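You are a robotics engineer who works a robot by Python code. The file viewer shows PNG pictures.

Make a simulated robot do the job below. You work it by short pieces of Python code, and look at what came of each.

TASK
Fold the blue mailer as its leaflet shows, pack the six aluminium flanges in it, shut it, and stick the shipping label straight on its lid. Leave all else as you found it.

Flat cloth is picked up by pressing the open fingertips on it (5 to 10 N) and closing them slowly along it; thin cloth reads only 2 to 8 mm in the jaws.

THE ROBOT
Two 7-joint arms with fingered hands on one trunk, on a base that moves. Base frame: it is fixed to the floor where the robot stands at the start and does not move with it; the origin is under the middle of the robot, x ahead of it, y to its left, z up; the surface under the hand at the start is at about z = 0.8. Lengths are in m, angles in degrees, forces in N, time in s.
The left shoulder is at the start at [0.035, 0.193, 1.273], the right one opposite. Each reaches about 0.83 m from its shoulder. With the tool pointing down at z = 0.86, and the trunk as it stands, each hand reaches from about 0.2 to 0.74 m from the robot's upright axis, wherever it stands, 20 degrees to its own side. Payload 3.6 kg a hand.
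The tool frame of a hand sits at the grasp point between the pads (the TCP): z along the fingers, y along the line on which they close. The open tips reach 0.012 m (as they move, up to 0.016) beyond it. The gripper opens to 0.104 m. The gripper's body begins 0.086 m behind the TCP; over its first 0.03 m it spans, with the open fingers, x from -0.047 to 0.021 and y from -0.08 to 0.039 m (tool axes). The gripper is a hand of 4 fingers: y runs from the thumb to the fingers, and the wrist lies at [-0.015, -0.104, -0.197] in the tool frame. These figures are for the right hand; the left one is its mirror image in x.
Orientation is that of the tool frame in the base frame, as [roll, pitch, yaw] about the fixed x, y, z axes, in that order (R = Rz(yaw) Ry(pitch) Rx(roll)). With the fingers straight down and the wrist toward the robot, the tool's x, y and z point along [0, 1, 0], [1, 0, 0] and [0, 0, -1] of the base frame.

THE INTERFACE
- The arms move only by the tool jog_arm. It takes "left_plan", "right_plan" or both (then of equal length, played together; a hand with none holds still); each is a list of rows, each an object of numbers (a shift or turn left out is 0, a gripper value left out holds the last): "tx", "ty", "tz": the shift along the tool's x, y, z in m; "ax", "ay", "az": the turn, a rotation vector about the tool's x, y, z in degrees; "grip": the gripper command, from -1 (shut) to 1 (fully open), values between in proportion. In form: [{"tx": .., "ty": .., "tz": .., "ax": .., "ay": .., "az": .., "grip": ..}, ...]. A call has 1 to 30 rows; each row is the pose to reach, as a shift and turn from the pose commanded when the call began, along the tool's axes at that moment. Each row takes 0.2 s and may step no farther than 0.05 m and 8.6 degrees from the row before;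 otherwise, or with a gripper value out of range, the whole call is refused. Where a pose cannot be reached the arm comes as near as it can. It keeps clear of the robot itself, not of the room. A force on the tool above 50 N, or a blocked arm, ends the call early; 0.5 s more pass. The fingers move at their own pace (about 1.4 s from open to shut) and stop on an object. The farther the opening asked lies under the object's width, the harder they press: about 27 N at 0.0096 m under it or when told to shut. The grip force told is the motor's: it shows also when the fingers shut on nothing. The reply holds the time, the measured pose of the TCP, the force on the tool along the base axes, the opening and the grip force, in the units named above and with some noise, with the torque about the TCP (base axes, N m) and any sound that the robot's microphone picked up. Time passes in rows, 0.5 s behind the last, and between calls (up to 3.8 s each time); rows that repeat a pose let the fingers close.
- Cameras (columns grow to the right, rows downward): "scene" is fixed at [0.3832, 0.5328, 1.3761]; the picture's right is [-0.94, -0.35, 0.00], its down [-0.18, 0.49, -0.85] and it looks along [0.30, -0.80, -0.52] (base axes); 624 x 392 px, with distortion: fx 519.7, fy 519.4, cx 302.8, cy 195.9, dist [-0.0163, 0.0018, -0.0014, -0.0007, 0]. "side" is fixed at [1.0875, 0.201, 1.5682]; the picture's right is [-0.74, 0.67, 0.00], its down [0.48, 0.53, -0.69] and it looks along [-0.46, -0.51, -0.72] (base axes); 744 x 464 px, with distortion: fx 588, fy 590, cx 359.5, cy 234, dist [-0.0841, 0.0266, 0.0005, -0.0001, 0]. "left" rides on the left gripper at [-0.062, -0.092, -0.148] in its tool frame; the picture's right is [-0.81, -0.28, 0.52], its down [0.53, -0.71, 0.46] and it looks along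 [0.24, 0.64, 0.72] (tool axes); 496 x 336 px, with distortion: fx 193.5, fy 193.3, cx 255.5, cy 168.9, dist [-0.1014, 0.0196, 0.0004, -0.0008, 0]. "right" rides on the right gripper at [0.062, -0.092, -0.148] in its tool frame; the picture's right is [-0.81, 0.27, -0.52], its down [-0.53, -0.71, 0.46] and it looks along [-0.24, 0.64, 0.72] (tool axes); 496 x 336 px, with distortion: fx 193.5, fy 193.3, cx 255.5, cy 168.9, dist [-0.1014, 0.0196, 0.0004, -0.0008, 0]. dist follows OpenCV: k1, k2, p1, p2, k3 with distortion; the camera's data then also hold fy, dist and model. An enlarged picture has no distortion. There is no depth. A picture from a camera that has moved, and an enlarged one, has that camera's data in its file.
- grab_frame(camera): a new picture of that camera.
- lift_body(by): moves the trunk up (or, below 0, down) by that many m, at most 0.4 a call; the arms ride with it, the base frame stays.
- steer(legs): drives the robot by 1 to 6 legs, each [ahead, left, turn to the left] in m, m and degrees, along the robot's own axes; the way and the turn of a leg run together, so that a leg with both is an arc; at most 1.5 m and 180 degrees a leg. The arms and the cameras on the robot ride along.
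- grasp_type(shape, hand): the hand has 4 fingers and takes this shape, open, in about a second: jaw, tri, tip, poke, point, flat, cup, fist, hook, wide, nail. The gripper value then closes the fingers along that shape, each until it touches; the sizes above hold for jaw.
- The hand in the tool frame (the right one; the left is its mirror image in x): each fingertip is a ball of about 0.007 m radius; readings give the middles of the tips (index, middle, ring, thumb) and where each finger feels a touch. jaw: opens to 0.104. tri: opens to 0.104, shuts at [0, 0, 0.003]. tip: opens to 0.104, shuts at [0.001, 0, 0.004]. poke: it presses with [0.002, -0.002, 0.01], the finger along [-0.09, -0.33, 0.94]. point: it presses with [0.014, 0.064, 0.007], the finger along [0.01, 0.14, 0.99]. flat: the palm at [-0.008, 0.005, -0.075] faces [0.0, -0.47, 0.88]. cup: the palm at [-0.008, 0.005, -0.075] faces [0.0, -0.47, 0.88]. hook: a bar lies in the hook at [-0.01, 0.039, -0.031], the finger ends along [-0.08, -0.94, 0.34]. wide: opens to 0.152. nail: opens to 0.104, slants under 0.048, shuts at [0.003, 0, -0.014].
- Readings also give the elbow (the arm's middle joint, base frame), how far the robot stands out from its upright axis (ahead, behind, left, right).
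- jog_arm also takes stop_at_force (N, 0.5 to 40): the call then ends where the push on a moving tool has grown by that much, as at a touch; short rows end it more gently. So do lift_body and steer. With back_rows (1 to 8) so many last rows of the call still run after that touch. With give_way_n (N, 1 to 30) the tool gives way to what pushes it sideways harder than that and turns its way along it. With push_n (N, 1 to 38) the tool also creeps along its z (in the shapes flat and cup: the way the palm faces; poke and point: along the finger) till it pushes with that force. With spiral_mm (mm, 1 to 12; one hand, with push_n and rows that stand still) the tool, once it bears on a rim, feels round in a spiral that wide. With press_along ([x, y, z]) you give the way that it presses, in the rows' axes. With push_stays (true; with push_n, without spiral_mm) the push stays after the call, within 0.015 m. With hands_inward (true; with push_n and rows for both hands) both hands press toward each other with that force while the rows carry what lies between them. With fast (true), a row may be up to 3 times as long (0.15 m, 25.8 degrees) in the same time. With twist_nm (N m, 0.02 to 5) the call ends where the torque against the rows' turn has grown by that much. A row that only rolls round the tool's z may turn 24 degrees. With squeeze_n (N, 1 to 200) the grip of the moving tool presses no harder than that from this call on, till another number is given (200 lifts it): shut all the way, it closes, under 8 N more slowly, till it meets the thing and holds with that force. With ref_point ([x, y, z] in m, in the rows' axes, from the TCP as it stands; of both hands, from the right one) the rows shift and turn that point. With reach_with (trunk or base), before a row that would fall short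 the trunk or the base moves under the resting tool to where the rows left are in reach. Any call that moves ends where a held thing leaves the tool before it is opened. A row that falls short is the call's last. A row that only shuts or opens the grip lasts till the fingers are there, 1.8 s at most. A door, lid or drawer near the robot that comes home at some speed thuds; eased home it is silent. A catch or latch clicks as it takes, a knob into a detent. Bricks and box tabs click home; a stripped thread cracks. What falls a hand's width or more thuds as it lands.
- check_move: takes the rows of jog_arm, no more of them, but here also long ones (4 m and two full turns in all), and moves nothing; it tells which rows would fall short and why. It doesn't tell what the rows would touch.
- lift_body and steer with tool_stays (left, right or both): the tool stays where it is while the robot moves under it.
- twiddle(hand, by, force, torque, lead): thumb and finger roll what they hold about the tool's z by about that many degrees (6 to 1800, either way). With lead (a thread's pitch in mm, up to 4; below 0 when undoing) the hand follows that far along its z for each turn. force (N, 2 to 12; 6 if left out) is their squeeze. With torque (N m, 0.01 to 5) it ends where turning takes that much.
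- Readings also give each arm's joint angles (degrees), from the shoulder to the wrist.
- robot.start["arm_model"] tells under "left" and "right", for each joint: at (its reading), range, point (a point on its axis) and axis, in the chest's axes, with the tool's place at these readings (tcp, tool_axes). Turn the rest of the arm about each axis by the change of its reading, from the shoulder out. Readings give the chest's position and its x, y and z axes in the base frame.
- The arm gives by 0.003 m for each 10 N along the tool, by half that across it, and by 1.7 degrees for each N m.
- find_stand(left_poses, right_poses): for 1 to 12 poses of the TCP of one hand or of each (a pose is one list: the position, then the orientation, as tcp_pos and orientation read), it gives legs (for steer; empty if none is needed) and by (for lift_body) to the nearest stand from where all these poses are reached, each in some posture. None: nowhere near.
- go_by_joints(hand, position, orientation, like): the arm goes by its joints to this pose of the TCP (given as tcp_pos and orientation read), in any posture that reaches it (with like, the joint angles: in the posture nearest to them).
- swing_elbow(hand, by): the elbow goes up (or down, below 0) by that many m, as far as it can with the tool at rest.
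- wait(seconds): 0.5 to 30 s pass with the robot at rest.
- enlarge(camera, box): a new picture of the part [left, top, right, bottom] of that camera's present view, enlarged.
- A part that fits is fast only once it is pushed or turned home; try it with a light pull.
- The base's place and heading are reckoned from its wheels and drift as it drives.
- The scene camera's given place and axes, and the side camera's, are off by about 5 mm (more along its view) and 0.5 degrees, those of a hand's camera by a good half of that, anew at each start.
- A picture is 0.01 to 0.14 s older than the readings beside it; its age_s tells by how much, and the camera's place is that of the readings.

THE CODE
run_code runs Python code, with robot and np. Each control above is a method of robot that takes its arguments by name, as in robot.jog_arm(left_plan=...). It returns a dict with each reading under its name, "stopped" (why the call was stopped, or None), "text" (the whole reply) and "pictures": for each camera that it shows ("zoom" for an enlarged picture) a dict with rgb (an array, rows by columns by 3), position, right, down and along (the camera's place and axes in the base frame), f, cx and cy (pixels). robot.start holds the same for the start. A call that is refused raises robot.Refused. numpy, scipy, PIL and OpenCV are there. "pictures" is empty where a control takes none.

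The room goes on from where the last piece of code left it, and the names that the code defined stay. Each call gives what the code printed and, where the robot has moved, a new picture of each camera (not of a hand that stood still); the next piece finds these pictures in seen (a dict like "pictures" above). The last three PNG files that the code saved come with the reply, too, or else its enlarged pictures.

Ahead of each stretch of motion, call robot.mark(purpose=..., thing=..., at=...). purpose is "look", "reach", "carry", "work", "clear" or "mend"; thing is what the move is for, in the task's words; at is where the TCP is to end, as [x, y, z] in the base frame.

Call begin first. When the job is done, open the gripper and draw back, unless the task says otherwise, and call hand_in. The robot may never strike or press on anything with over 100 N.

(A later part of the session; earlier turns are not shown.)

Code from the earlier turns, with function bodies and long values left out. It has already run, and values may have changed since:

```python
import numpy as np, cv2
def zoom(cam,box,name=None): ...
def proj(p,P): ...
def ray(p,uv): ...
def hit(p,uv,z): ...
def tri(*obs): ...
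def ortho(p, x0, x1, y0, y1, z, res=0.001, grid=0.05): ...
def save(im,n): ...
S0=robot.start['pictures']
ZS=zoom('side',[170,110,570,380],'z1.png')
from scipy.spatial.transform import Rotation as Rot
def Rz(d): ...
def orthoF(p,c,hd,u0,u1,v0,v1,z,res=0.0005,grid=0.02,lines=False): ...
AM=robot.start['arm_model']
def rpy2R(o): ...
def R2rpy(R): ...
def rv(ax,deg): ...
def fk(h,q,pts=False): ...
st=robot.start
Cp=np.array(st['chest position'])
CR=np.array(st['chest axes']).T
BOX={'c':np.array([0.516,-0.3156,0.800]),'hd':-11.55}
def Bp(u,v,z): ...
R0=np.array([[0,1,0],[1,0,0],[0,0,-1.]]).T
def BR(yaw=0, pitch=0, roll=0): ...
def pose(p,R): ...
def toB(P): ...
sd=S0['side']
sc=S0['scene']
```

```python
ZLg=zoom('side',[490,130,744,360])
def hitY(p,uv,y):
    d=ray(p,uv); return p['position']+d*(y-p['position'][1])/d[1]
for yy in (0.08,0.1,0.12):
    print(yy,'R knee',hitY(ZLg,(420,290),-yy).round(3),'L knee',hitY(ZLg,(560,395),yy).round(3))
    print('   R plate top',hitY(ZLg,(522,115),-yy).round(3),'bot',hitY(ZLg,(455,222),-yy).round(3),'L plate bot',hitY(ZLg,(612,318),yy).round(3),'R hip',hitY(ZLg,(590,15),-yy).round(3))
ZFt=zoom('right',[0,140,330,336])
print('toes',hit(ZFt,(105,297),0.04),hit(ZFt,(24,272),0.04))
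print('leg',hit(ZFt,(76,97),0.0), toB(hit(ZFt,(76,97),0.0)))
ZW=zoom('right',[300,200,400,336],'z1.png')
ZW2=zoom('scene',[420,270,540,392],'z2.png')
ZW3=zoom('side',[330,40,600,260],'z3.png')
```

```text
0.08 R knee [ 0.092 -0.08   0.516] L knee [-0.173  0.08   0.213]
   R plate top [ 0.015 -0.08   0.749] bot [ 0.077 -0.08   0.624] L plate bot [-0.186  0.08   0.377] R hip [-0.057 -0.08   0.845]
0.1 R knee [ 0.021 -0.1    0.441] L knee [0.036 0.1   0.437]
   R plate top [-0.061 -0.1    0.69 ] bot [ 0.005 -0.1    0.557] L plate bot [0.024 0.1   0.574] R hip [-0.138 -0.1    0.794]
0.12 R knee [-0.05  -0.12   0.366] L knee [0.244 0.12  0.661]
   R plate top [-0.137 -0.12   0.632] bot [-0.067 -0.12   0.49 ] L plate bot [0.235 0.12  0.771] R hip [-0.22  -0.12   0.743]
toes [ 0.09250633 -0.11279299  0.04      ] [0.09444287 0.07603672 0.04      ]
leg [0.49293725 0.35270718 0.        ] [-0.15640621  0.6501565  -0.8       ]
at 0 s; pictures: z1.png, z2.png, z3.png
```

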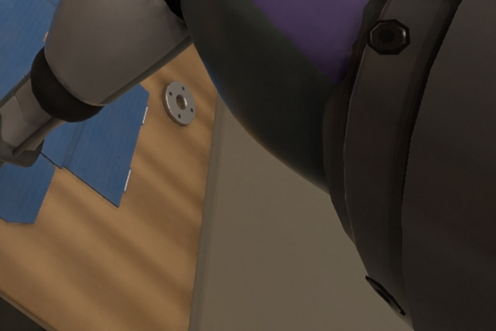

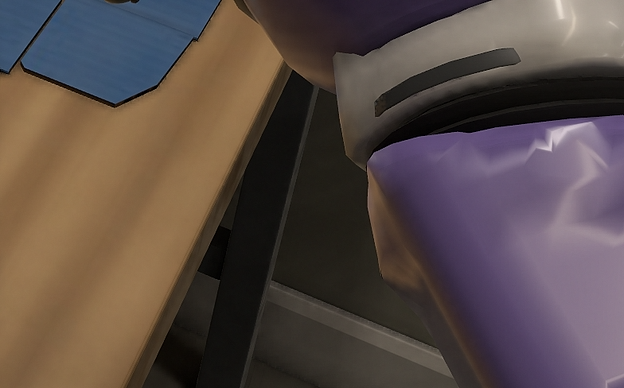

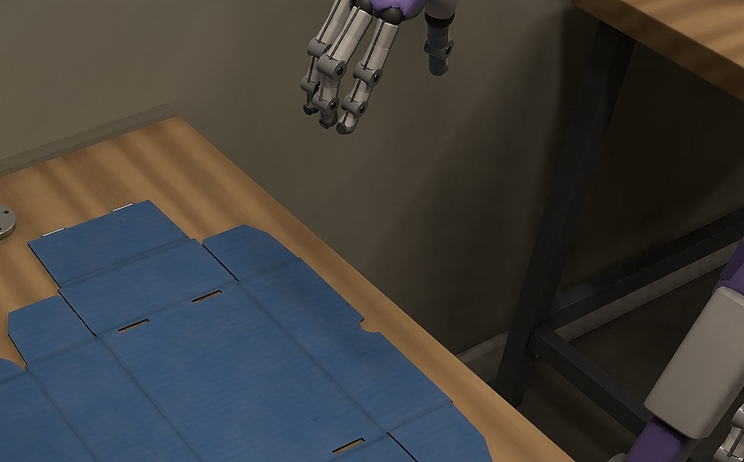

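```python
N1=zoom('scene',[385,235,450,276],'z1.png')
N2=zoom('right',[200,240,275,295],'z2.png')
N3=zoom('scene',[320,290,400,330],'z3.png')
Rl=rpy2R(st['left_orientation']); pl=np.array(st['left_tcp_pos'])
print(proj(N1,pl+Rl@np.array(st['left_fingertips'][3])),N1['f'],np.linalg.norm(pl+Rl@np.array(st['left_fingertips'][3])-N1['position']))
Rr=rpy2R(st['right_orientation']); pr=np.array(st['right_tcp_pos'])
print(proj(N2,pr+Rr@np.array(st['right_fingertips'][3])),N2['f'])
print(N3['f'])
```

```text
[[359.23833429 290.48879181]] 4886.5 0.5656633097523651
[[223.95973397 165.63017213]] 1055.4
4042.9
at 0 s; pictures: z1.png, z2.png, z3.png
```

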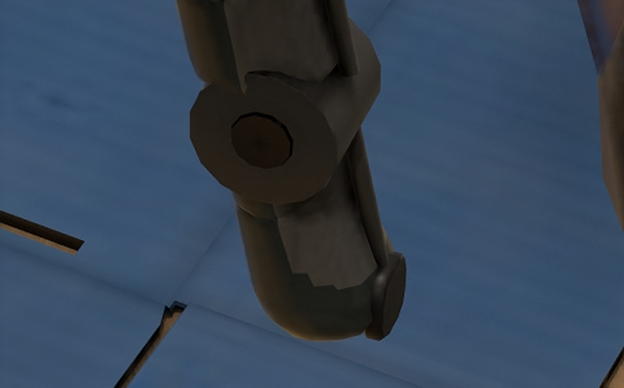

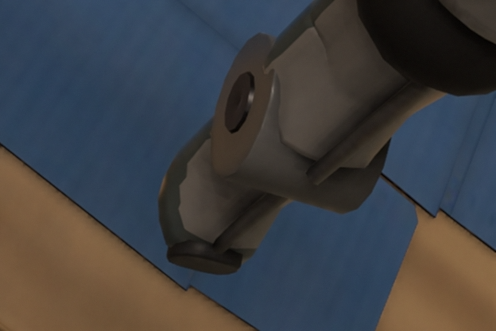

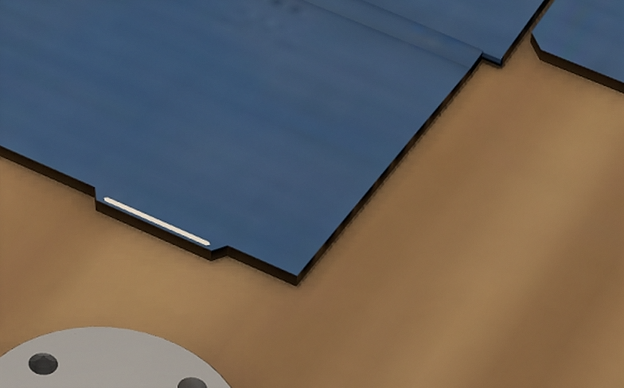

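```python
from scipy.optimize import least_squares
def chest(stand=None,dz=0,dx=0,r=None):
    # chest pose in base frame for a virtual stand (u,v,heading rel box)
    if stand is None:
        return np.array(r['chest position']),np.array(r['chest axes']).T
    u,v,h=stand; Rb=Rz(BOX['hd']+h); o=Bp(u,v,0); o[2]=0
    return o+Rb@(Cp+np.array([dx,0,dz])),Rb@CR
def ik(h,p,R,ch,q0,elb=None,w=0.05,wq=0.0005):
    cp,cR=ch; pc=cR.T@(p-cp); Rc=cR.T@R
    rng=np.array(AM[h]['range']); q0=np.clip(np.array(q0,float),rng[:,0]+1,rng[:,1]-1)
    def f(q):
        a,b,P,Ax=fk(h,q,True)
        e=[(a-pc)*10,Rot.from_matrix(b@Rc.T).as_rotvec()*2,wq*np.radians(q-q0)*10]
        if elb is not None: e.append(w*(cR@P[3]+cp-elb))
        return np.concatenate(e)
    s=least_squares(f,q0,bounds=(rng[:,0],rng[:,1]),x_scale=57.)
    a,b,P,Ax=fk(h,s.x,True)
    return s.x,np.linalg.norm(a-pc),np.degrees(np.linalg.norm(Rot.from_matrix(b@Rc.T).as_rotvec())),P@cR.T+cp
np.set_printoptions(precision=4,suppress=True,linewidth=170)
def show(h,p,R,ch,q0,elb=None,nm=''):
    q,ep,er,P=ik(h,p,R,ch,q0,elb,w=0.3)
    print(nm,q.round(0),'err %.4f %.1f'%(ep,er),'elbow',toB(P[3]).round(3),'wrist',toB(P[5]).round(3),'d %.3f'%np.linalg.norm(P[5]-P[1])); return q
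ch=chest((-0.44,0.11,0))
print('shoulder',toB(ch[0]+ch[1]@np.array([0.02,-0.1926,0])))
for ev in (-0.15,-0.25,-0.33):
  for nm,p,R in [('start',Bp(-0.10,-0.05,0.022),BR(0,10)),('end',Bp(0.03,-0.05,0.09),BR(0,25))]:
    show('right',p,R,ch,[10,30,-10,110,60,-50,60],Bp(-0.45,ev,0.2),nm)
for ev in (0.35,0.45):
    show('left',Bp(0.045,0.07,0.012),BR(-50,0),ch,[30,30,-20,100,60,-50,60],Bp(-0.35,ev,0.2),'hold')
```

```text
shoulder [-0.4037 -0.0823  0.4733]
start [ -9.  19. -15. 127. -11. -54.  29.] err 0.0001 0.0 elbow [-0.505 -0.174  0.191] wrist [-0.237 -0.065  0.198] d 0.322
end [  8.  14. -13. 119. -10. -48.  24.] err 0.0000 0.0 elbow [-0.419 -0.149  0.168] wrist [-0.148 -0.065  0.225] d 0.357
start [ -1.  35. -29. 127. -15. -59.  51.] err 0.0000 0.0 elbow [-0.459 -0.25   0.215] wrist [-0.237 -0.065  0.198] d 0.322
end [ 13.  28. -26. 119. -15. -52.  45.] err 0.0001 0.0 elbow [-0.39  -0.22   0.192] wrist [-0.148 -0.065  0.225] d 0.357
start [  5.  43. -39. 127. -17. -61.  62.] err 0.0000 0.0 elbow [-0.428 -0.28   0.231] wrist [-0.237 -0.065  0.198] d 0.322
end [ 19.  36. -34. 119. -17. -55.  57.] err 0.0001 0.0 elbow [-0.368 -0.253  0.213] wrist [-0.148 -0.065  0.225] d 0.357
hold [ 39.   3. -32.  81.  27. -64. -21.] err 0.0001 0.0 elbow [-0.261  0.304  0.194] wrist [-0.011  0.16   0.209] d 0.495
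hold [ 46.  12. -47.  81.  34. -58.  -9.] err 0.0001 0.0 elbow [-0.234  0.344  0.213] wrist [-0.011  0.16   0.209] d 0.494
at 0 s; pictures: none, as the robot has not moved
```

```python
LAST={'r':robot.start}
CMD={}
def meas(h,r=None):
    r=r or LAST['r']; return np.array(r[h+'_tcp_pos']),rpy2R(r[h+'_orientation'])
def resync(h): CMD[h]=meas(h)
for h in ('left','right'): resync(h)
def rep(r,hands=('left','right'),tips=False):
    LAST['r']=r
    print('t',r['t'],'stopped:',r['stopped'])
    for h in hands:
        p,R=meas(h,r); F=np.array(r[h+'_contact_force'])@Rz(BOX['hd'])
        print(' ',h,'tcpB',(toB(p)*1000).round(1),'F',F.round(1),'w',r[h+'_grip_width'],'ff',r[h+'_finger_force'],'elbowB',toB(r[h+'_elbow']).round(3),'q',np.round(r[h+'_joint angles']).astype(int))
        if tips: print('    tipsB',[(toB(p+R@np.array(t))*1000).round(1).tolist() for t in r[h+'_fingertips']])
    known=('t:','left_','right_','trunk travel','robot x','stands out','chest ')
    for l in r['text'].split('\n'):
        if l.strip() and (not l.startswith(known) or 'touch' in l or 'mean' in l): print('   |',l)
def mark(p,t,at): robot.mark(purpose=p,thing=t,at=[float(x) for x in at])
STAND=(-0.44,0.11)
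o=Bp(*STAND,0); o[2]=0; Rb=Rz(BOX['hd'])
pT=Bp(-0.105,-0.05,0.11); RT=BR(0,10)
q,ep,er,P=ik('right',pT,RT,chest((*STAND,0)),[0,25,-20,120,-12,-55,35],Bp(-0.45,-0.19,0.2),w=0.3); print(q,ep,er,toB(P[3]))
pN=Rb.T@(pT-o); RN=Rb.T@RT
mark('reach','blue mailer',pT)
r=robot.go_by_joints(hand='right',position=[float(x) for x in pN],orientation=[float(x) for x in R2rpy(RN)],like=[float(x) for x in q]); rep(r); print(r['stands out'],o)
```

```text
[ -4.5104  24.7119 -16.7409 142.7529  -6.8005 -73.3001  30.8506] 3.308093924560743e-05 0.009982571532576815 [-0.4783 -0.2051  0.1948]
t 2.8 stopped: None
  left tcpB [-121.6  386.1  231.2] F [-0.1 -0.8  0.3] w 0.1036 ff 0.2 elbowB [-0.378  0.603  0.326] q [ 71  35 -57 120  34 -98  63]
  right tcpB [-208.7  117.3  110.6] F [-0.5  0.8 -0.5] w 0.1036 ff 0.0 elbowB [-0.545 -0.105  0.194] q [ -4  24 -16 143  -6 -74  30]
[0.551, 0.26, 0.426, 0.379] [ 0.1069 -0.1197  0.    ]
at 3 s; pictures: scene, right, side
```

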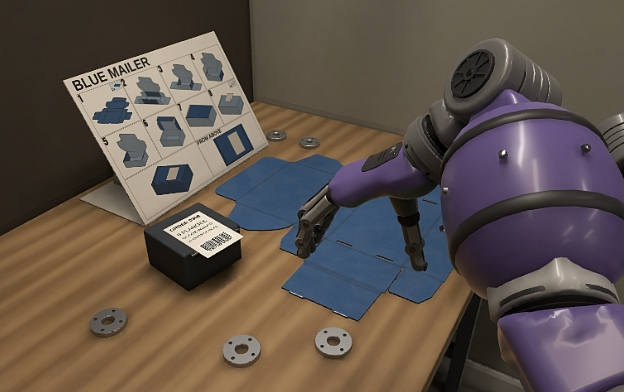

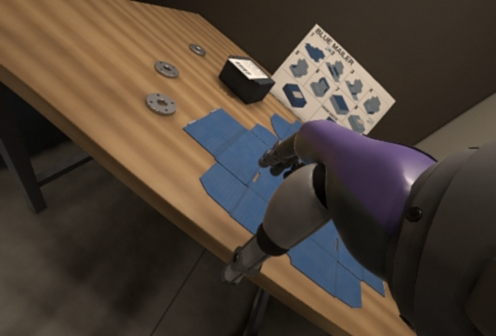

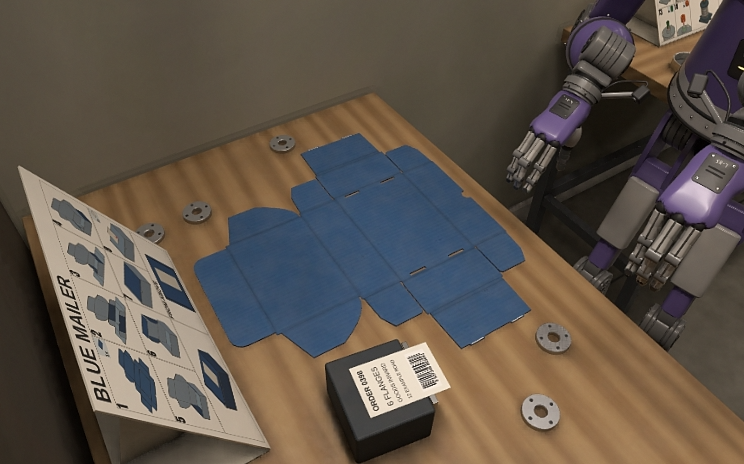

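```python
mark('reach','blue mailer',pT)
r=robot.steer(legs=[[0.118,-0.107,-11.55]]); rep(r); print(r['robot x, y, heading'],r['chest position'])
r=robot.grasp_type(shape='poke',hand='left'); rep(r); print(r['left_fingertips'])
for h in ('left','right'): resync(h)
```

```text
t 4.7 stopped: None
  left tcpB [ 33.5 199.5 231.2] F [ 0.  -0.1  0.2] w 0.1036 ff 0.1 elbowB [-0.177  0.464  0.331] q [ 71  35 -57 120  34 -98  63]
  right tcpB [-107.9  -46.9  109.6] F [-0.1 -0.7  0.1] w 0.1036 ff 0.1 elbowB [-0.485 -0.2    0.191] q [ -4  24 -16 143  -6 -74  30]
[0.1044, -0.1183, -11.8] [0.1202, -0.12, 1.2789]
t 6.3 stopped: None
  left tcpB [ 33.2 199.7 231.4] F [ 0.9  0.4 -0.1] w 0.0 ff 0.1 elbowB [-0.177  0.464  0.331] q [ 71  35 -57 120  34 -98  63]
  right tcpB [-108.2  -46.6  109.9] F [0.5 0.3 1.1] w 0.1036 ff 0.1 elbowB [-0.485 -0.2    0.191] q [ -4  24 -16 143  -6 -74  30]
[[-0.0022, 0.0067, 0.0048], [0.0095, -0.0027, -0.0429], [0.0251, -0.0072, -0.0497], [-0.0112, 0.0008, -0.0376]]
at 6 s; pictures: scene, right, left, side
```

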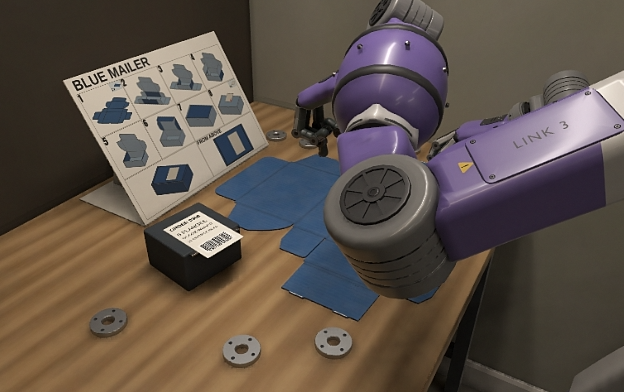

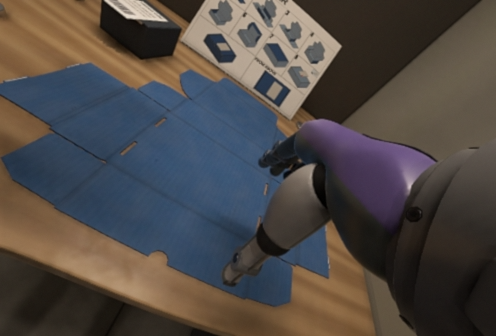

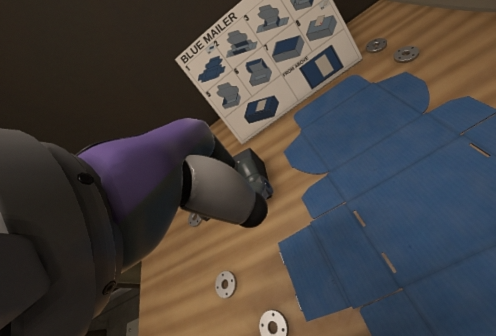

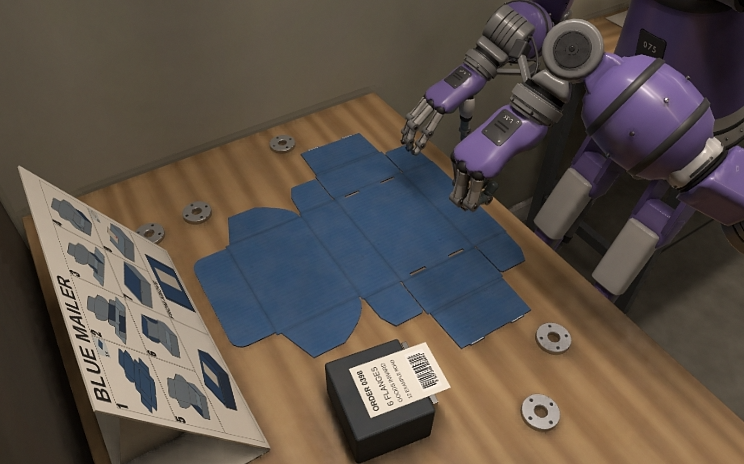

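```python
T=0.003
def mir(P): return [(a,-b) for a,b in P]
arc=lambda cu,cv,r,a0,a1,n=6:[(cu+r*np.cos(np.radians(a)),cv+r*np.sin(np.radians(a))) for a in np.linspace(a0,a1,n)]
# name: parent, hinge point (u,v), hinge outward dir (u,v), polygon (mm)
PAN={'base':(None,None,None,[(77,118.5),(77,-118.5),(-77,-118.5),(-77,118.5)]),
 'front':('base',(-77,0),(-1,0),[(-77,116),(-77,-116),(-151.5,-116)]+arc(-151.5,0,10.5,-90,90,7)+[(-151.5,116)]),
 'back':('base',(77,0),(1,0),[(77,116),(77,-116),(153,-116),(153,116)]),
 'lid':('back',(153,0),(1,0),[(153,107.5),(153,-107.5),(302.5,-107.5),(302.5,107.5)]),
 'tuck':('lid',(302.5,0),(1,0),[(302.5,103),(302.5,-103)]+arc(349.5,-81,22,-90,0)+arc(349.5,81,22,0,90))}
for s,n in ((1,'L'),(-1,'R')):
    m=(lambda P:P) if s>0 else mir
    PAN['fe'+n]=('front',(0,s*115.5),(0,s),m([(-80,115.5),(-80,184),(-84,188),(-132,188),(-146,163),(-149.5,115.5)]))
    PAN['be'+n]=('back',(0,s*115.5),(0,s),m([(80,115.5),(80,184),(84,188),(134,188),(147.5,163),(151,115.5)]))
    PAN['side'+n]=('base',(0,s*118.5),(0,s),m([(78,118.5),(78,195),(-78,195),(-78,118.5)]))
    PAN['sp'+n]=('side'+n,(0,s*195),(0,s),m([(74,195),(74,201.5),(-74,201.5),(-74,195)]))
    PAN['in'+n]=('sp'+n,(0,s*201.5),(0,s),m([(74,201.5),(71,274.5),(55,274.5),(53,278),(28,278),(26,274.5),(-26,274.5),(-28,278),(-53,278),(-55,274.5),(-71,274.5),(-74,201.5)]))
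    PAN['wing'+n]=('lid',(0,s*107.5),(0,s),m([(155,107.5),(157,118),(162,129),(171,141),(190,157),(220,174),(273,174),(296,107.5)]))
SLOTS=[[(a*25,s*110),(a*57,s*110),(a*57,s*114),(a*25,s*114)] for a in (1,-1) for s in (1,-1)]
ANG={k:0. for k in PAN}
def ptf(k,ang):
    par,hp,d,_=PAN[k]
    if par is None: return np.eye(3),np.zeros(3)
    R,t=ptf(par,ang); h=np.array([hp[0],hp[1],1.5])/1000; Ri=rv(np.cross([d[0],d[1],0],[0,0,1]),ang.get(k,0))
    return R@Ri,R@(h-Ri@h)+t
def ppt(k,pts,ang=None,z=3.0):
    R,t=ptf(k,ang or ANG); P=np.atleast_2d(np.array(pts,float))
    if P.shape[1]==2: P=np.c_[P,np.full(len(P),z)]
    return P/1000@R.T+t     # box frame, m
def W(Pb,box=None):
    box=box or BOX; return np.array(Pb)@Rz(box['hd']).T+box['c']
def dens(P,step=0.006):
    out=[]
    for a,b in zip(P,np.roll(P,-1,0)):
        n=max(1,int(np.linalg.norm(b-a)/step)); out+= [a+(b-a)*i/n for i in range(n)]
    return np.array(out)
def overlay(p,ang=None,keys=None,box=None,scale=1,z=3.0,col=(255,255,0),extra=None):
    im=p['rgb'].copy()
    if scale!=1: im=cv2.resize(im,None,fx=scale,fy=scale,interpolation=cv2.INTER_CUBIC)
    polys=[ppt(k,PAN[k][3],ang,z) for k in (keys or PAN)]+[ppt('base',s,ang) for s in SLOTS]
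    for Pb in polys:
        Pw=W(dens(Pb,0.003),box); d=Pw-p['position']; zc=d@p['along']; ok=(zc>0.02)&(zc/np.linalg.norm(d,axis=1)>0.5)
        for u,v in (proj(p,Pw[ok])+0.5)*scale-0.5:
            if 0<=u<im.shape[1]-1 and 0<=v<im.shape[0]-1: im[int(round(v)),int(round(u))]=col
    if extra is not None:
        for u,v in (proj(p,extra)+0.5)*scale-0.5: cv2.circle(im,(int(u),int(v)),3,(255,0,0),1)
    return im
def bluemask(rgb):
    f=rgb.astype(float)+1; return ((f[...,2]-f[...,0])/(f.sum(2))),( (f[...,2]-f[...,0])/f.sum(2)>0.08)&(f[...,1]>f[...,0]*1.12)
VR=zoom('right',[0,50,330,320]); VL=zoom('left',[260,60,496,336]); VR2=zoom('right',[0,50,200,230])
save(overlay(VR,scale=2),'o1.png'); save(overlay(VL,scale=2),'o2.png'); save(overlay(VR2,scale=2),'o3.png')
```

```text
at 6 s; pictures: o1.png, o2.png, o3.png
```

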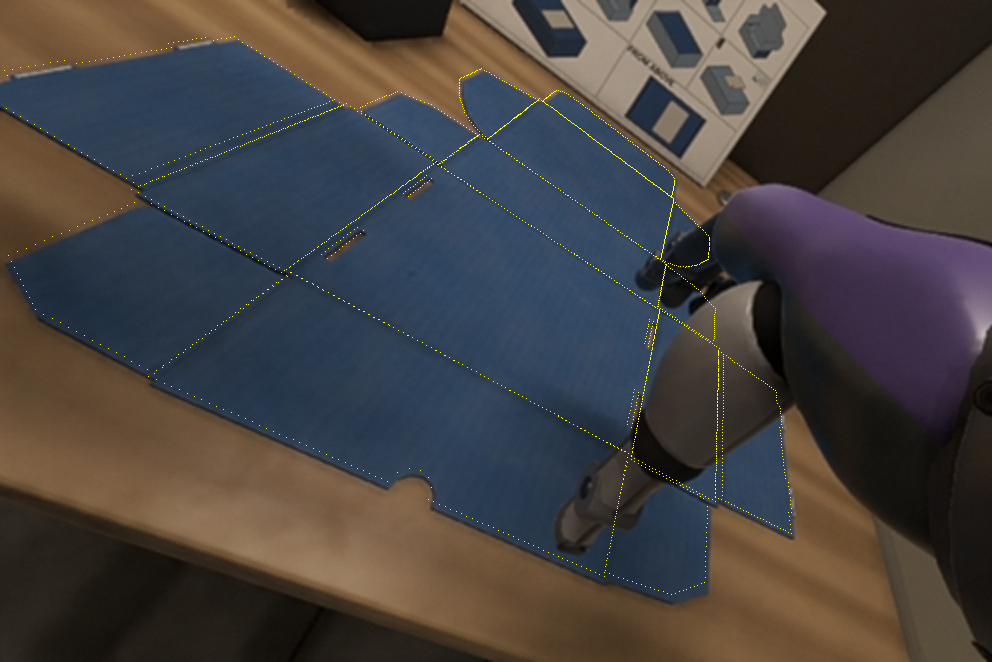

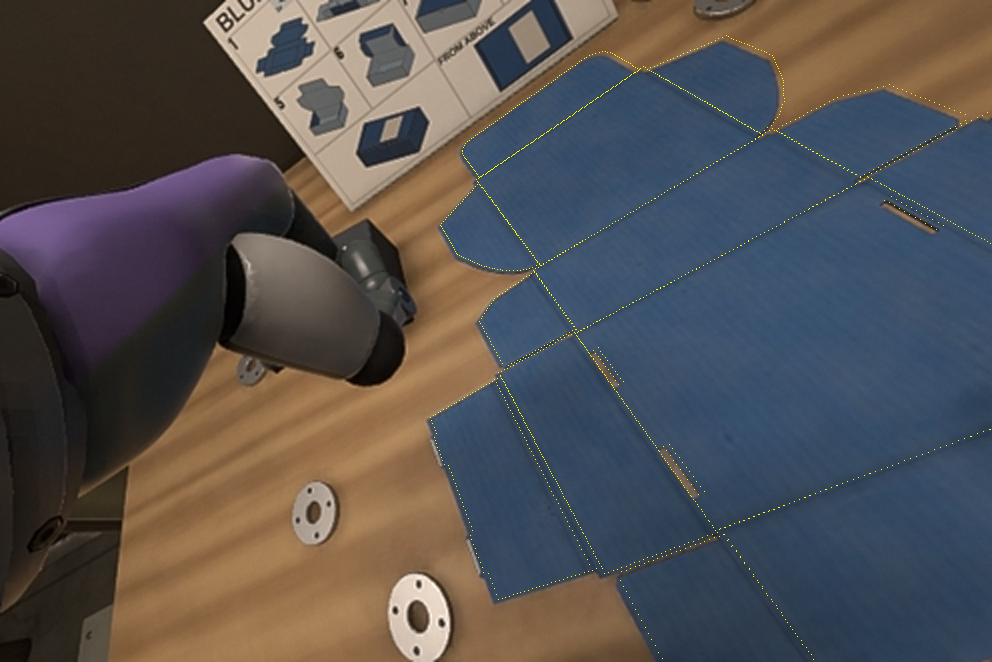

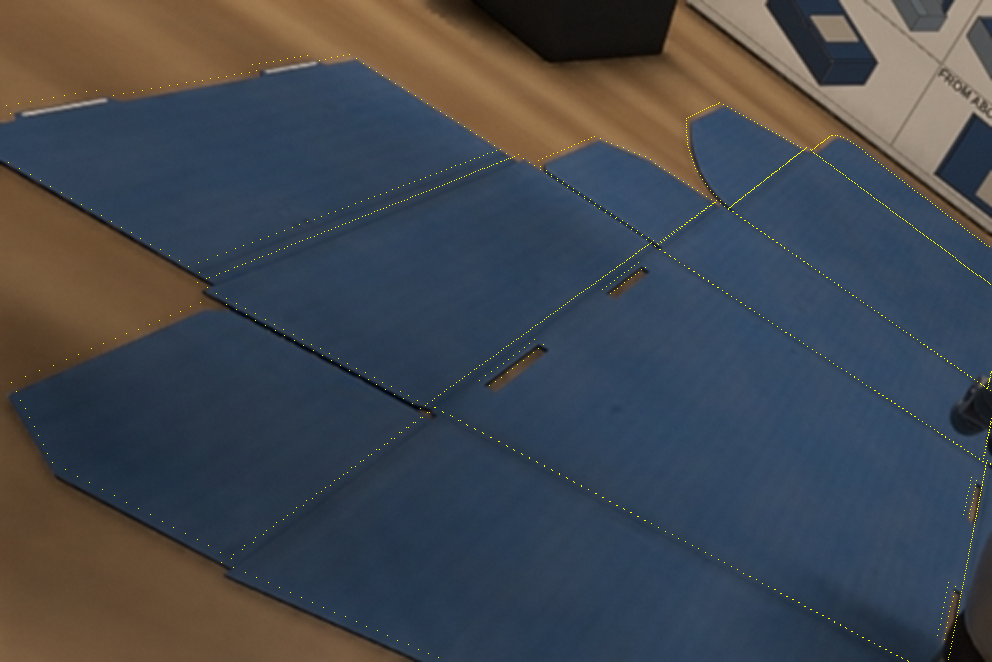

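```python
from scipy.interpolate import PchipInterpolator, CubicSpline
from scipy.spatial.transform import RotationSpline, Slerp
def rows_of(h,path):
    p0,R0_=CMD[h]; out=[]
    for w in path:
        p,R=w[0],w[1]; t=R0_.T@(p-p0); a=np.degrees(Rot.from_matrix(R0_.T@R).as_rotvec())
        d=dict(tx=t[0],ty=t[1],tz=t[2],ax=a[0],ay=a[1],az=a[2]); d={k:round(float(v),5) for k,v in d.items()}
        if len(w)>2 and w[2] is not None: d['grip']=float(np.clip(w[2],-1,1))
        out.append(d)
    return out
def angd(A,B): return np.degrees(np.linalg.norm(Rot.from_matrix(A.T@B).as_rotvec()))
def flow(h,wps,n=None,v=0.035,w=7.0,ease=0.6,grip=None,start=None):
    # smooth path from the commanded pose through the waypoints [(p,R),...]
    pts=[start or CMD[h]]+[(x[0],x[1]) for x in wps]
    L=[max(np.linalg.norm(b[0]-a[0])/v,angd(a[1],b[1])/w,1e-3) for a,b in zip(pts,pts[1:])]
    s=np.r_[0,np.cumsum(L)]
    P=PchipInterpolator(s,np.array([x[0] for x in pts])) if len(pts)>2 else (lambda t:pts[0][0]+(pts[1][0]-pts[0][0])*t/s[-1])
    Rs=Slerp(s,Rot.from_matrix([x[1] for x in pts]))
    auto=n is None
    if auto: n=max(2,int(np.ceil(s[-1]*1.1)))
    while True:
        x=np.arange(1,n+1)/n; x=(1-ease)*x+ease*(3*x*x-2*x**3); tt=np.clip(x*s[-1],0,s[-1])
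        path=[(np.array(P(t)),Rs(t).as_matrix(),grip) for t in tt]
        allp=[pts[0]]+path
        if all(np.linalg.norm(b[0]-a[0])<0.049 and angd(a[1],b[1])<8.5 for a,b in zip(allp,allp[1:])) or not auto: return path
        n+=1
def flow2(Lw,Rw,gl=None,gr=None,**kw):
    n=max(len(flow('left',Lw,**kw)),len(flow('right',Rw,**kw)))
    return flow('left',Lw,n=n,grip=gl,**kw),flow('right',Rw,n=n,grip=gr,**kw)
def plans(L,R):
    if L and R:
        n=max(len(L),len(R)); L=L+[L[-1]]*(n-len(L)); R=R+[R[-1]]*(n-len(R))
    kw={}
    if L: kw['left_plan']=rows_of('left',L)
    if R: kw['right_plan']=rows_of('right',R)
    return kw
def chk(L=None,R=None):
    r=robot.check_move(**plans(L,R)); print('CHECK:',r['text']); return r
def go(L=None,R=None,quiet=False,tips=True,**kw):
    r=robot.jog_arm(**plans(L,R),**kw); LAST['r']=r
    for h,P in (('left',L),('right',R)):
        if not P: continue
        pm,Rm=meas(h,r)
        if r['stopped'] or 'push_n' in kw or 'give_way_n' in kw or np.linalg.norm(pm-P[-1][0])>0.012:
            F=Rm.T@np.array(r[h+'_contact_force']); 
            if np.linalg.norm(F)<1.5: F*=0
            CMD[h]=(pm-Rm@(F*np.array([0.00015,0.00015,0.0003])),Rm)
        else: CMD[h]=(P[-1][0],P[-1][1])
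    if not quiet: rep(r,[h for h,P in (('left',L),('right',R)) if P],tips)
    return r
def tip(h,i,r=None): return np.array((r or LAST['r'])[h+'_fingertips'][i])
def at(tipv,pB,R): return (Bp(*pB)-R@np.array(tipv),R)
POKE={'left':np.array([-0.0022,0.0067,0.0048]),'right':np.array([0.0022,0.0067,0.0048])}
TH=np.array([0,-0.0596,0.0018])
RLh=BR(-50,8); RRf=BR(0,8)
Lw=[at(POKE['left'],(0.045,0.075,0.024),RLh)]
Rw=[at(TH,(-0.169,-0.05,0.020),RRf)]
L,R=flow2(Lw,Rw); chk(L,R)
mark('reach','blue mailer (hold the base, front wall edge)',Lw[0][0])
r=go(L,R)
p,Rr_=CMD['left']
r=go(L=[(p+np.array([0,0,-0.004*i]),Rr_) for i in range(1,8)],stop_at_force=4)
print(r['text'])
```

```text
CHECK: every row is in reach
left fingertips at the last pose, as now bent (base frame): [[0.575, -0.252, 0.824], [0.576, -0.232, 0.87], [0.588, -0.22, 0.876], [0.562, -0.245, 0.864]]
right fingertips at the last pose, as now bent (base frame): [[0.455, -0.349, 0.835], [0.453, -0.366, 0.835], [0.449, -0.383, 0.839], [0.341, -0.332, 0.82]]
t 8.5 stopped: None
  left tcpB [41.2 80.6 26.8] F [ 0.5 -0.6  0.9] w 0.0 ff 0.0 elbowB [-0.192  0.421  0.275] q [ 62  27 -77  88  40 -36  16]
    tipsB [[39.7, 79.9, 23.4], [41.1, 94.6, 72.9], [51.1, 107.6, 79.6], [30.6, 84.3, 67.5]]
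  right tcpB [-109.1  -51.3   30.4] F [-0.8 -0.5  0.1] w 0.1036 ff 0.0 elbowB [-0.501 -0.189  0.198] q [ -8  23 -17 129 -10 -59  32]
    tipsB [[-51.8, -44.6, 36.1], [-50.1, -62.5, 35.1], [-50.1, -79.2, 38.7], [-167.9, -51.9, 20.3]]
   | left joints allow a turn about the tool's z of: [20.0, -130.0]
   | right joints allow a turn about the tool's z of: [30.0, -300.0]
t 10.2 stopped: stopped in row 6 (left hand): the force on the tool changed by as much as was asked; the commanded pose now lies on the row's line, as far along as the tool got
  left tcpB [41.6 81.9 13.9] F [-0.2  0.1  1. ] w 0.0 ff 0.1 elbowB [-0.194  0.42   0.269] q [ 62  26 -78  85  40 -33  16]
    tipsB [[40.1, 81.2, 10.5], [41.8, 95.9, 60.0], [51.7, 109.0, 66.6], [31.2, 85.7, 54.7]]
   | left_touch: [[-0.0044, 0.0028, 0.009], -, -, -]
   | left joints allow a turn about the tool's z of: [10.0, -130.0]
   | stopped in row 6 (left hand): the force on the tool changed by as much as was asked; the commanded pose now lies on the row's line, as far along as the tool got
t: 10.2
left_tcp_pos: [0.5732, -0.2437, 0.8139]
left_orientation: [171.8, 0.1, 28.3]
left_contact_force: [-0.2, 0.1, 1.0]
left_ft_torque: [-0.01, 0.01, 0.03]
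left_grip_width: 0.0
left_finger_force: 0.1
left_shape: poke
left_fingertips: [[-0.0016, -0.0009, 0.0033], [0.009, -0.004, -0.0472], [0.025, -0.0067, -0.0543], [-0.0057, -0.0037, -0.0417]]
left_touch: [[-0.0044, 0.0028, 0.009], -, -, -]
left_joint angles: [61.8, 26.4, -78.4, 85.1, 39.6, -33.4, 16.2]
left_elbow: [0.4104, 0.1343, 1.069]
right_tcp_pos: [0.3985, -0.3442, 0.8303]
right_orientation: [171.9, 0.2, 78.4]
right_contact_force: [-0.1, 0.1, -0.3]
right_ft_torque: [-0.01, 0.03, 0.02]
right_grip_width: 0.1036
right_finger_force: 0.0
right_shape: jaw
right_fingertips: [[0.0067, 0.0576, 0.0024], [-0.0112, 0.0591, 0.0037], [-0.0279, 0.0596, 0.0002], [-0.0006, -0.0596, 0.0017]]
right_joint angles: [-7.9, 22.7, -16.9, 129.3, -9.5, -59.0, 31.8]
right_elbow: [-0.0129, -0.4007, 0.9976]
left joints allow a turn about the tool's z of: [10.0, -130.0]
trunk travel left (down, up): [-0.496, 0.041]
robot x, y, heading: [0.1046, -0.1186, -11.8]
stands out: [0.532, 0.26, 0.377, 0.373]
chest position: [0.1199, -0.1195, 1.2787]
chest axes: [[0.9408, -0.1944, -0.2778], [0.2024, 0.9793, 0.0], [0.2721, -0.0562, 0.9606]]
stopped in row 6 (left hand): the force on the tool changed by as much as was asked; the commanded pose now lies on the row's line, as far along as the tool got
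at 10 s; pictures: scene, right, left, side
```

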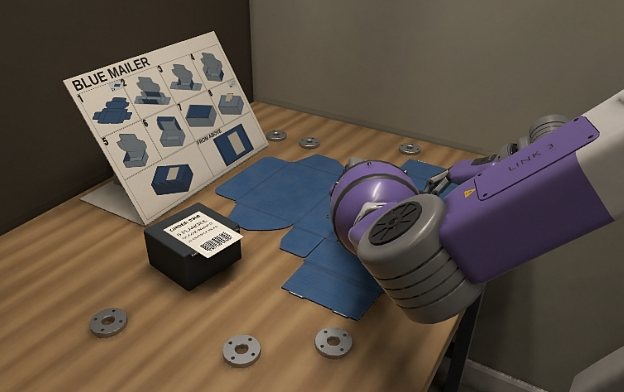

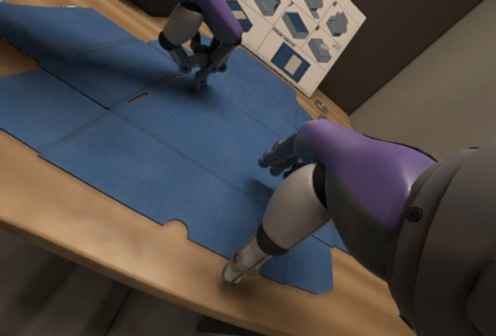

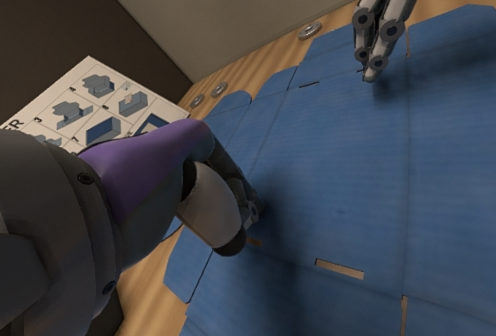

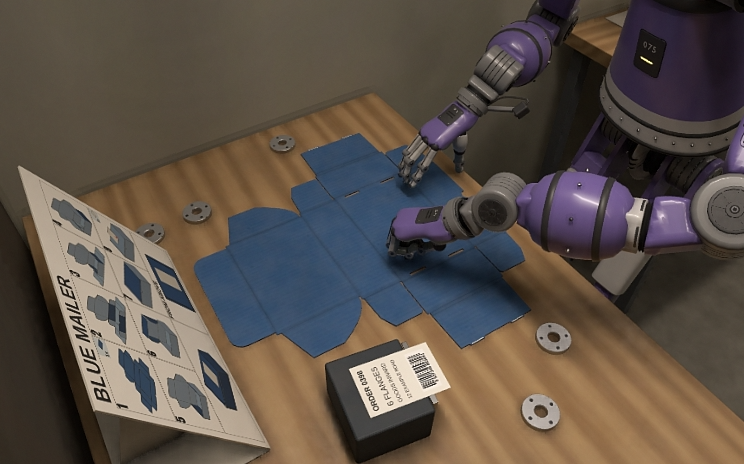

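```python
POKE={'left':np.array([-0.0016,-0.0009,0.0033]),'right':np.array([0.0016,-0.0009,0.0033])}
def hold(h,n=14,rows=5):
    p,R=CMD[h]; d=R.T@np.array([0,0,-1.])
    P=[(p,R)]*rows
    return go(**{'L' if h=='left' else 'R':P},push_n=n,push_stays=True,press_along=[float(x) for x in d])
mark('work','blue mailer (hold the base down)',CMD['left'][0])
r=hold('left',14)
mark('reach','blue mailer (front wall edge)',at(TH,(-0.162,-0.05,0.007),RRf)[0])
P=[at(TH,(-0.166,-0.05,0.0135),RRf)]+[at(TH,(-0.164,-0.05,z),RRf) for z in (0.0105,0.009,0.0075,0.006,0.0045)]
r=go(R=P,stop_at_force=2.5); rep(r,['left'],True)
V=zoom('right',[130,190,310,320]); save(overlay(V,scale=2),'o1.png')
```

```text
t 11.7 stopped: None
  left tcpB [42.2 81.6 13.8] F [-0.2  2.5 14.6] w 0.0 ff 0.1 elbowB [-0.196  0.418  0.273] q [ 62  26 -78  85  40 -33  16]
    tipsB [[38.9, 80.3, 11.6], [42.0, 95.9, 59.9], [51.9, 109.0, 66.5], [31.4, 85.6, 54.5]]
   | left_mean force: [-0.28, 1.5, 12.41]
   | left_touch: [[-0.0051, 0.0015, 0.0103], -, -, -]
   | right_mean force: [0.04, 0.11, -0.06]
   | left joints allow a turn about the tool's z of: [10.0, -130.0]
t 13.5 stopped: None
  right tcpB [-104.9  -51.6   16.5] F [0.4 0.2 1.2] w 0.1038 ff 0.1 elbowB [-0.495 -0.187  0.192] q [ -7  22 -17 126 -10 -57  32]
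    tipsB [[-47.5, -45.0, 22.1], [-45.9, -62.9, 21.1], [-45.9, -79.6, 24.7], [-164.2, -51.0, 6.7]]
   | left_touch: [[-0.0052, 0.0034, 0.0113], -, -, -]
   | right_touch: [-, -, -, [-0.0004, -0.0612, 0.0076]]
   | right joints allow a turn about the tool's z of: [20.0, -300.0]
t 13.5 stopped: None
  left tcpB [41.8 81.7 14.3] F [-1.2  3.3 12.3] w 0.0 ff 0.0 elbowB [-0.196  0.418  0.273] q [ 62  26 -78  85  40 -33  16]
    tipsB [[40.7, 80.5, 10.7], [41.6, 96.0, 60.4], [51.4, 109.1, 67.0], [31.0, 85.7, 55.0]]
   | left_touch: [[-0.0052, 0.0034, 0.0113], -, -, -]
   | right_touch: [-, -, -, [-0.0004, -0.0612, 0.0076]]
   | right joints allow a turn about the tool's z of: [20.0, -300.0]
at 14 s; pictures: scene, right, side, o1.png
```

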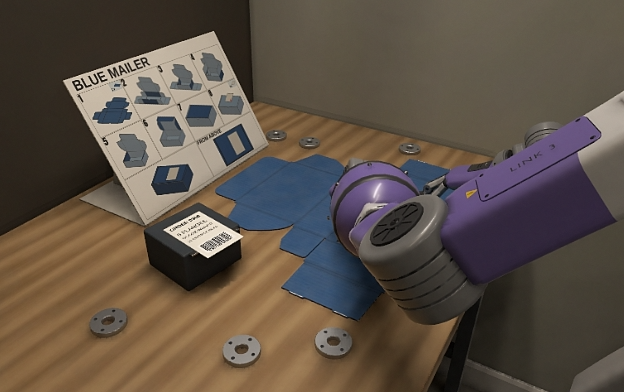

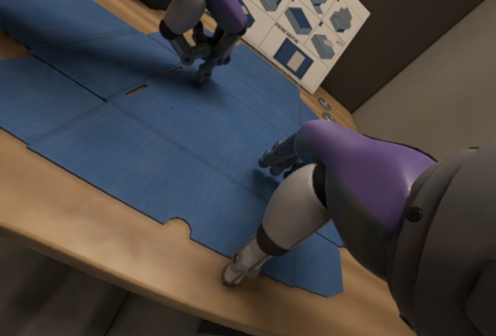

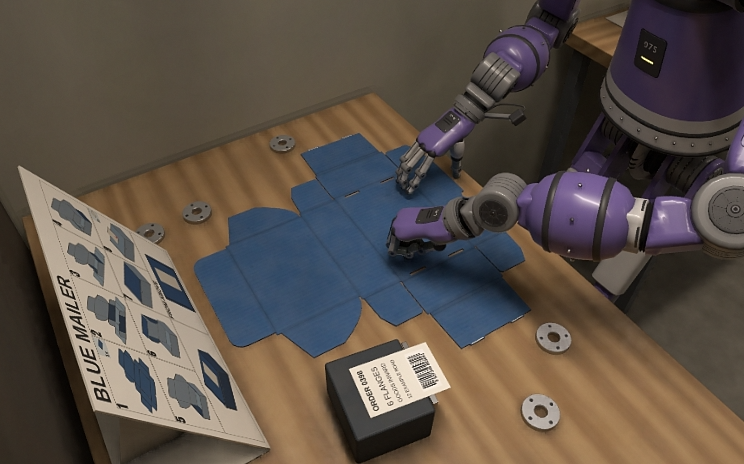

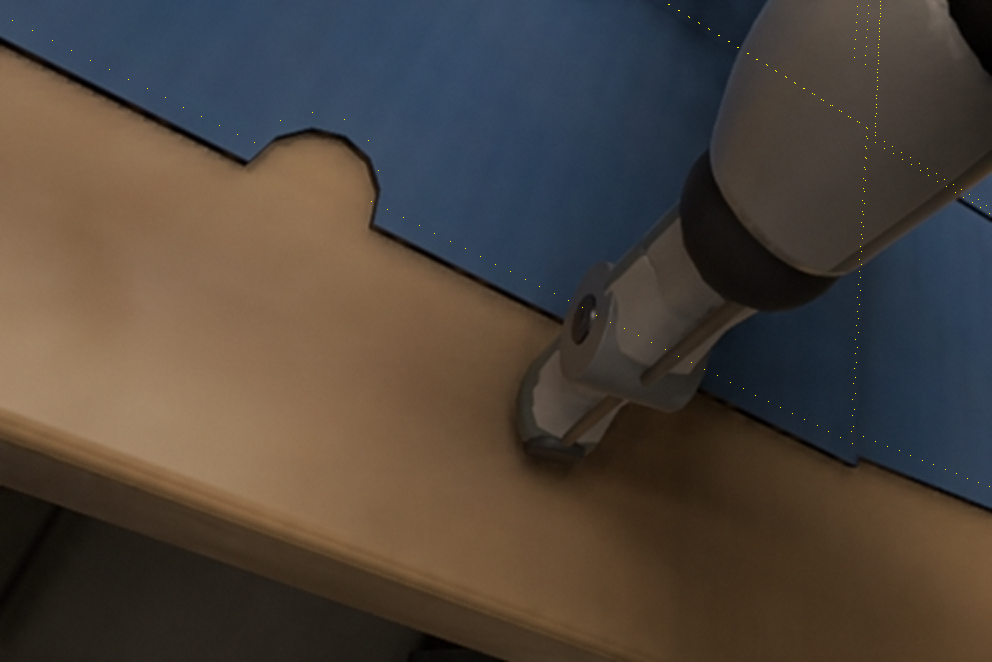

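```python
mark('work','blue mailer (raise the front wall)',at(TH,(-0.08,-0.05,0.085),RRf)[0])
P=[at(TH,(u,-0.05,0.0062),RRf) for u in np.arange(-0.1625,-0.152,0.0015)]
r=go(R=P,stop_at_force=5); rep(r,['left'],True); print(r['right_fingertips'],r['right_orientation'])
V=zoom('right',[130,190,310,320]); save(overlay(V,scale=2),'o1.png')
```

```text
t 15.6 stopped: None
  right tcpB [-93.5 -51.7  16.7] F [-2.2  0.6  1. ] w 0.0985 ff 0.1 elbowB [-0.488 -0.188  0.189] q [ -5  22 -17 125  -9 -58  31]
    tipsB [[-36.2, -45.0, 22.3], [-34.5, -62.9, 21.3], [-34.5, -79.6, 24.9], [-154.8, -51.9, 7.0]]
   | left_touch: [[-0.0042, 0.0036, 0.011], -, -, -]
   | right_touch: [-, -, -, [0.0005, -0.0588, 0.0057]]
   | right joints allow a turn about the tool's z of: [30.0, -290.0]
t 15.6 stopped: None
  left tcpB [41.6 81.9 14.3] F [-1.7  1.6 12.9] w 0.0 ff 0.1 elbowB [-0.196  0.418  0.273] q [ 62  26 -78  85  40 -33  16]
    tipsB [[41.1, 79.7, 11.4], [41.4, 96.2, 60.4], [51.3, 109.3, 67.0], [30.9, 85.9, 55.0]]
   | left_touch: [[-0.0042, 0.0036, 0.011], -, -, -]
   | right_touch: [-, -, -, [0.0005, -0.0588, 0.0057]]
   | right joints allow a turn about the tool's z of: [30.0, -290.0]
[[0.0067, 0.0576, 0.0024], [-0.0112, 0.0591, 0.0037], [-0.0279, 0.0596, 0.0002], [-0.0002, -0.062, 0.0011]] [172.0, 0.2, 78.4]
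at 16 s; pictures: scene, right, side, o1.png
```

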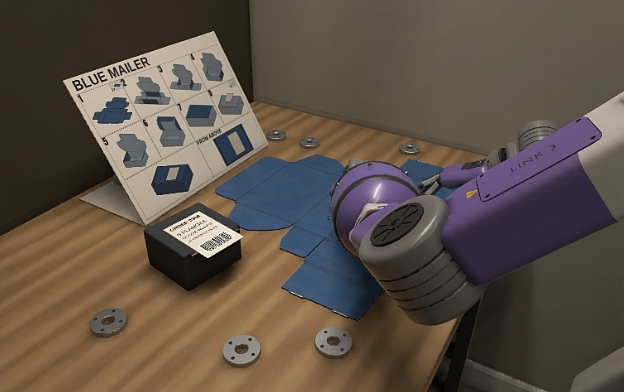

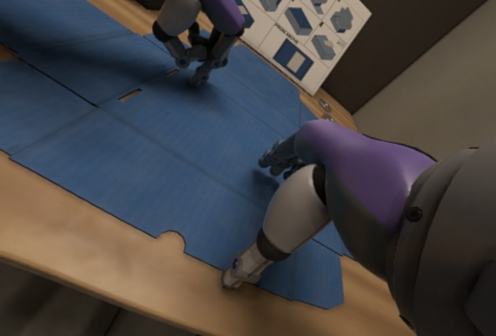

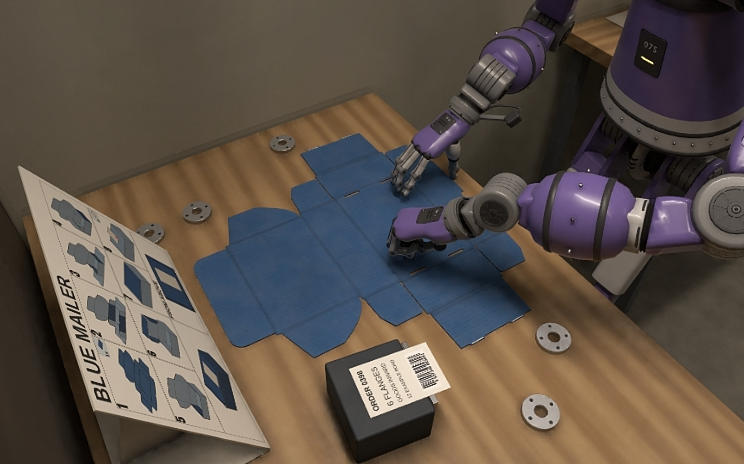

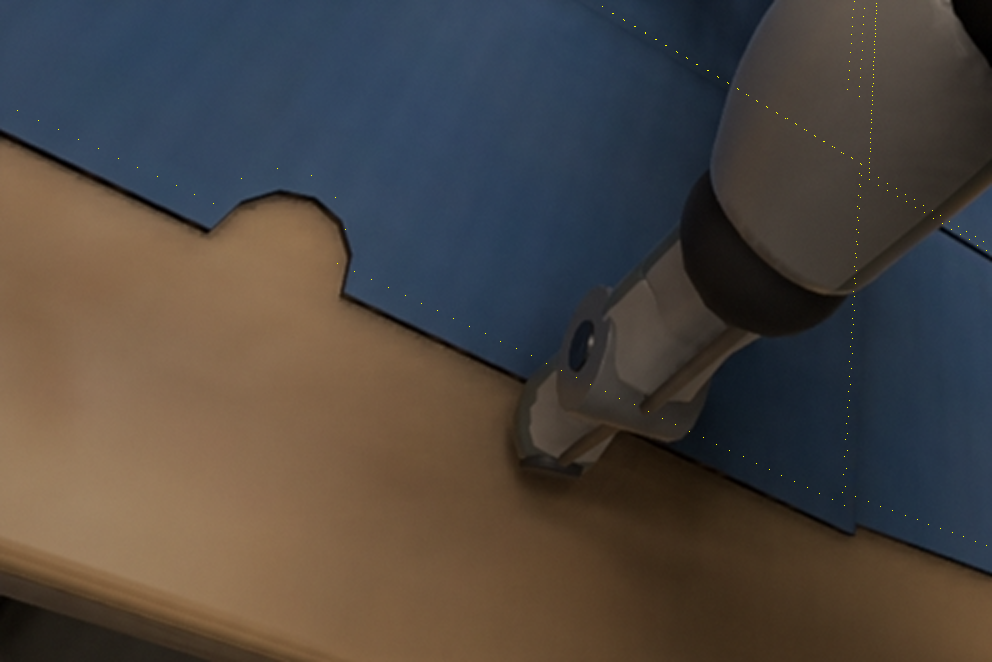

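```python
BOX['c']=Bp(0.002,0,0)
def stick(rho,Lr):
    # ball centre in the flap's frame (radial, toward inner face), mm, rolling without slip
    if rho<35: b=rho-35; wc=1.5
    elif rho<60: b=0; wc=1.5-3*(rho-35)/25
    else: b=min(rho-60,90); wc=-1.5
    b=np.radians(b); return Lr+7*np.cos(b), wc-7*np.sin(b)
def flap_pt(hinge,out,th,r,w):
    out=np.array([out[0],out[1],0.]); z=np.array([0,0,1.]); t=np.radians(th)
    er=out*np.cos(t)+z*np.sin(t); ew=-out*np.sin(t)+z*np.cos(t)
    return (np.array([hinge[0],hinge[1],1.5])+r*er+w*ew)/1000,er,ew
def front_row(th,pitch,f,dr=0):
    r_,w_=stick(th+pitch-8,74.5); c,er,ew=flap_pt((-77,-50),(-1,0),th,r_-dr,w_)
    R=BR(0,pitch); Ft=R.T@Rz(BOX['hd'])@(-er*f+ew*0.8*min(1,th/10)); off=R@(Ft*np.array([0.0008,0.00115,0.0004]))
    p,_=at(TH,c,R); return (p+off,R)
P=[front_row(th,pi,f) for th,pi,f in [(0,8,3.8),(0,8,5),(1.5,9,5),(4,11,5),(8,13.5,5),(13,16,5),(19,19,5),(26,22,4.8),(33,25,4.6),(40,27,4.5)]]
print([(toB(p+R@TH)*1000).round(1).tolist() for p,R in [CMD['right']]+P])
r=go(R=P); rep(r,['left'],True); print(r['right_fingertips'])
A2=dict(ANG,front=40)
V=zoom('right',[60,110,330,320]); save(overlay(V,A2,scale=2),'o1.png')
V=zoom('side',[370,100,560,290]); save(overlay(V,A2,scale=1.5),'o2.png')
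```

```text
[[-154.0, -50.0, 6.2], [-152.9, -50.0, 7.4], [-151.6, -50.0, 7.5], [-151.6, -50.0, 9.4], [-151.5, -50.0, 12.6], [-151.1, -50.0, 17.6], [-150.0, -50.0, 23.7], [-148.2, -50.0, 30.8], [-145.3, -50.0, 38.6], [-141.7, -50.0, 45.9], [-137.1, -50.0, 52.8]]
t 18.5 stopped: None
  right tcpB [-85.1 -52.   82. ] F [ 0.3  0.3 -0.5] w 0.0995 ff 0.1 elbowB [-0.536 -0.17   0.199] q [-14  18 -13 132 -23 -40  36]
    tipsB [[-32.7, -45.4, 106.0], [-30.7, -63.3, 105.5], [-31.9, -80.0, 108.8], [-136.5, -51.8, 54.2]]
   | left_touch: [[-0.0054, 0.0015, 0.01], -, -, -]
   | right joints allow a turn about the tool's z of: [10.0, -310.0]
t 18.5 stopped: None
  left tcpB [41.4 81.3 12.5] F [-1.   2.7 14.4] w 0.0 ff 0.0 elbowB [-0.197  0.418  0.271] q [ 62  26 -78  85  40 -33  16]
    tipsB [[36.9, 80.9, 10.2], [41.2, 95.6, 58.6], [51.0, 108.8, 65.2], [30.6, 85.3, 53.2]]
   | left_touch: [[-0.0054, 0.0015, 0.01], -, -, -]
   | right joints allow a turn about the tool's z of: [10.0, -310.0]
[[0.0067, 0.0576, 0.0024], [-0.0112, 0.0591, 0.0037], [-0.0279, 0.0596, 0.0002], [0.0001, -0.0584, 0.0014]]
at 19 s; pictures: scene, right, side, o1.png, o2.png
```

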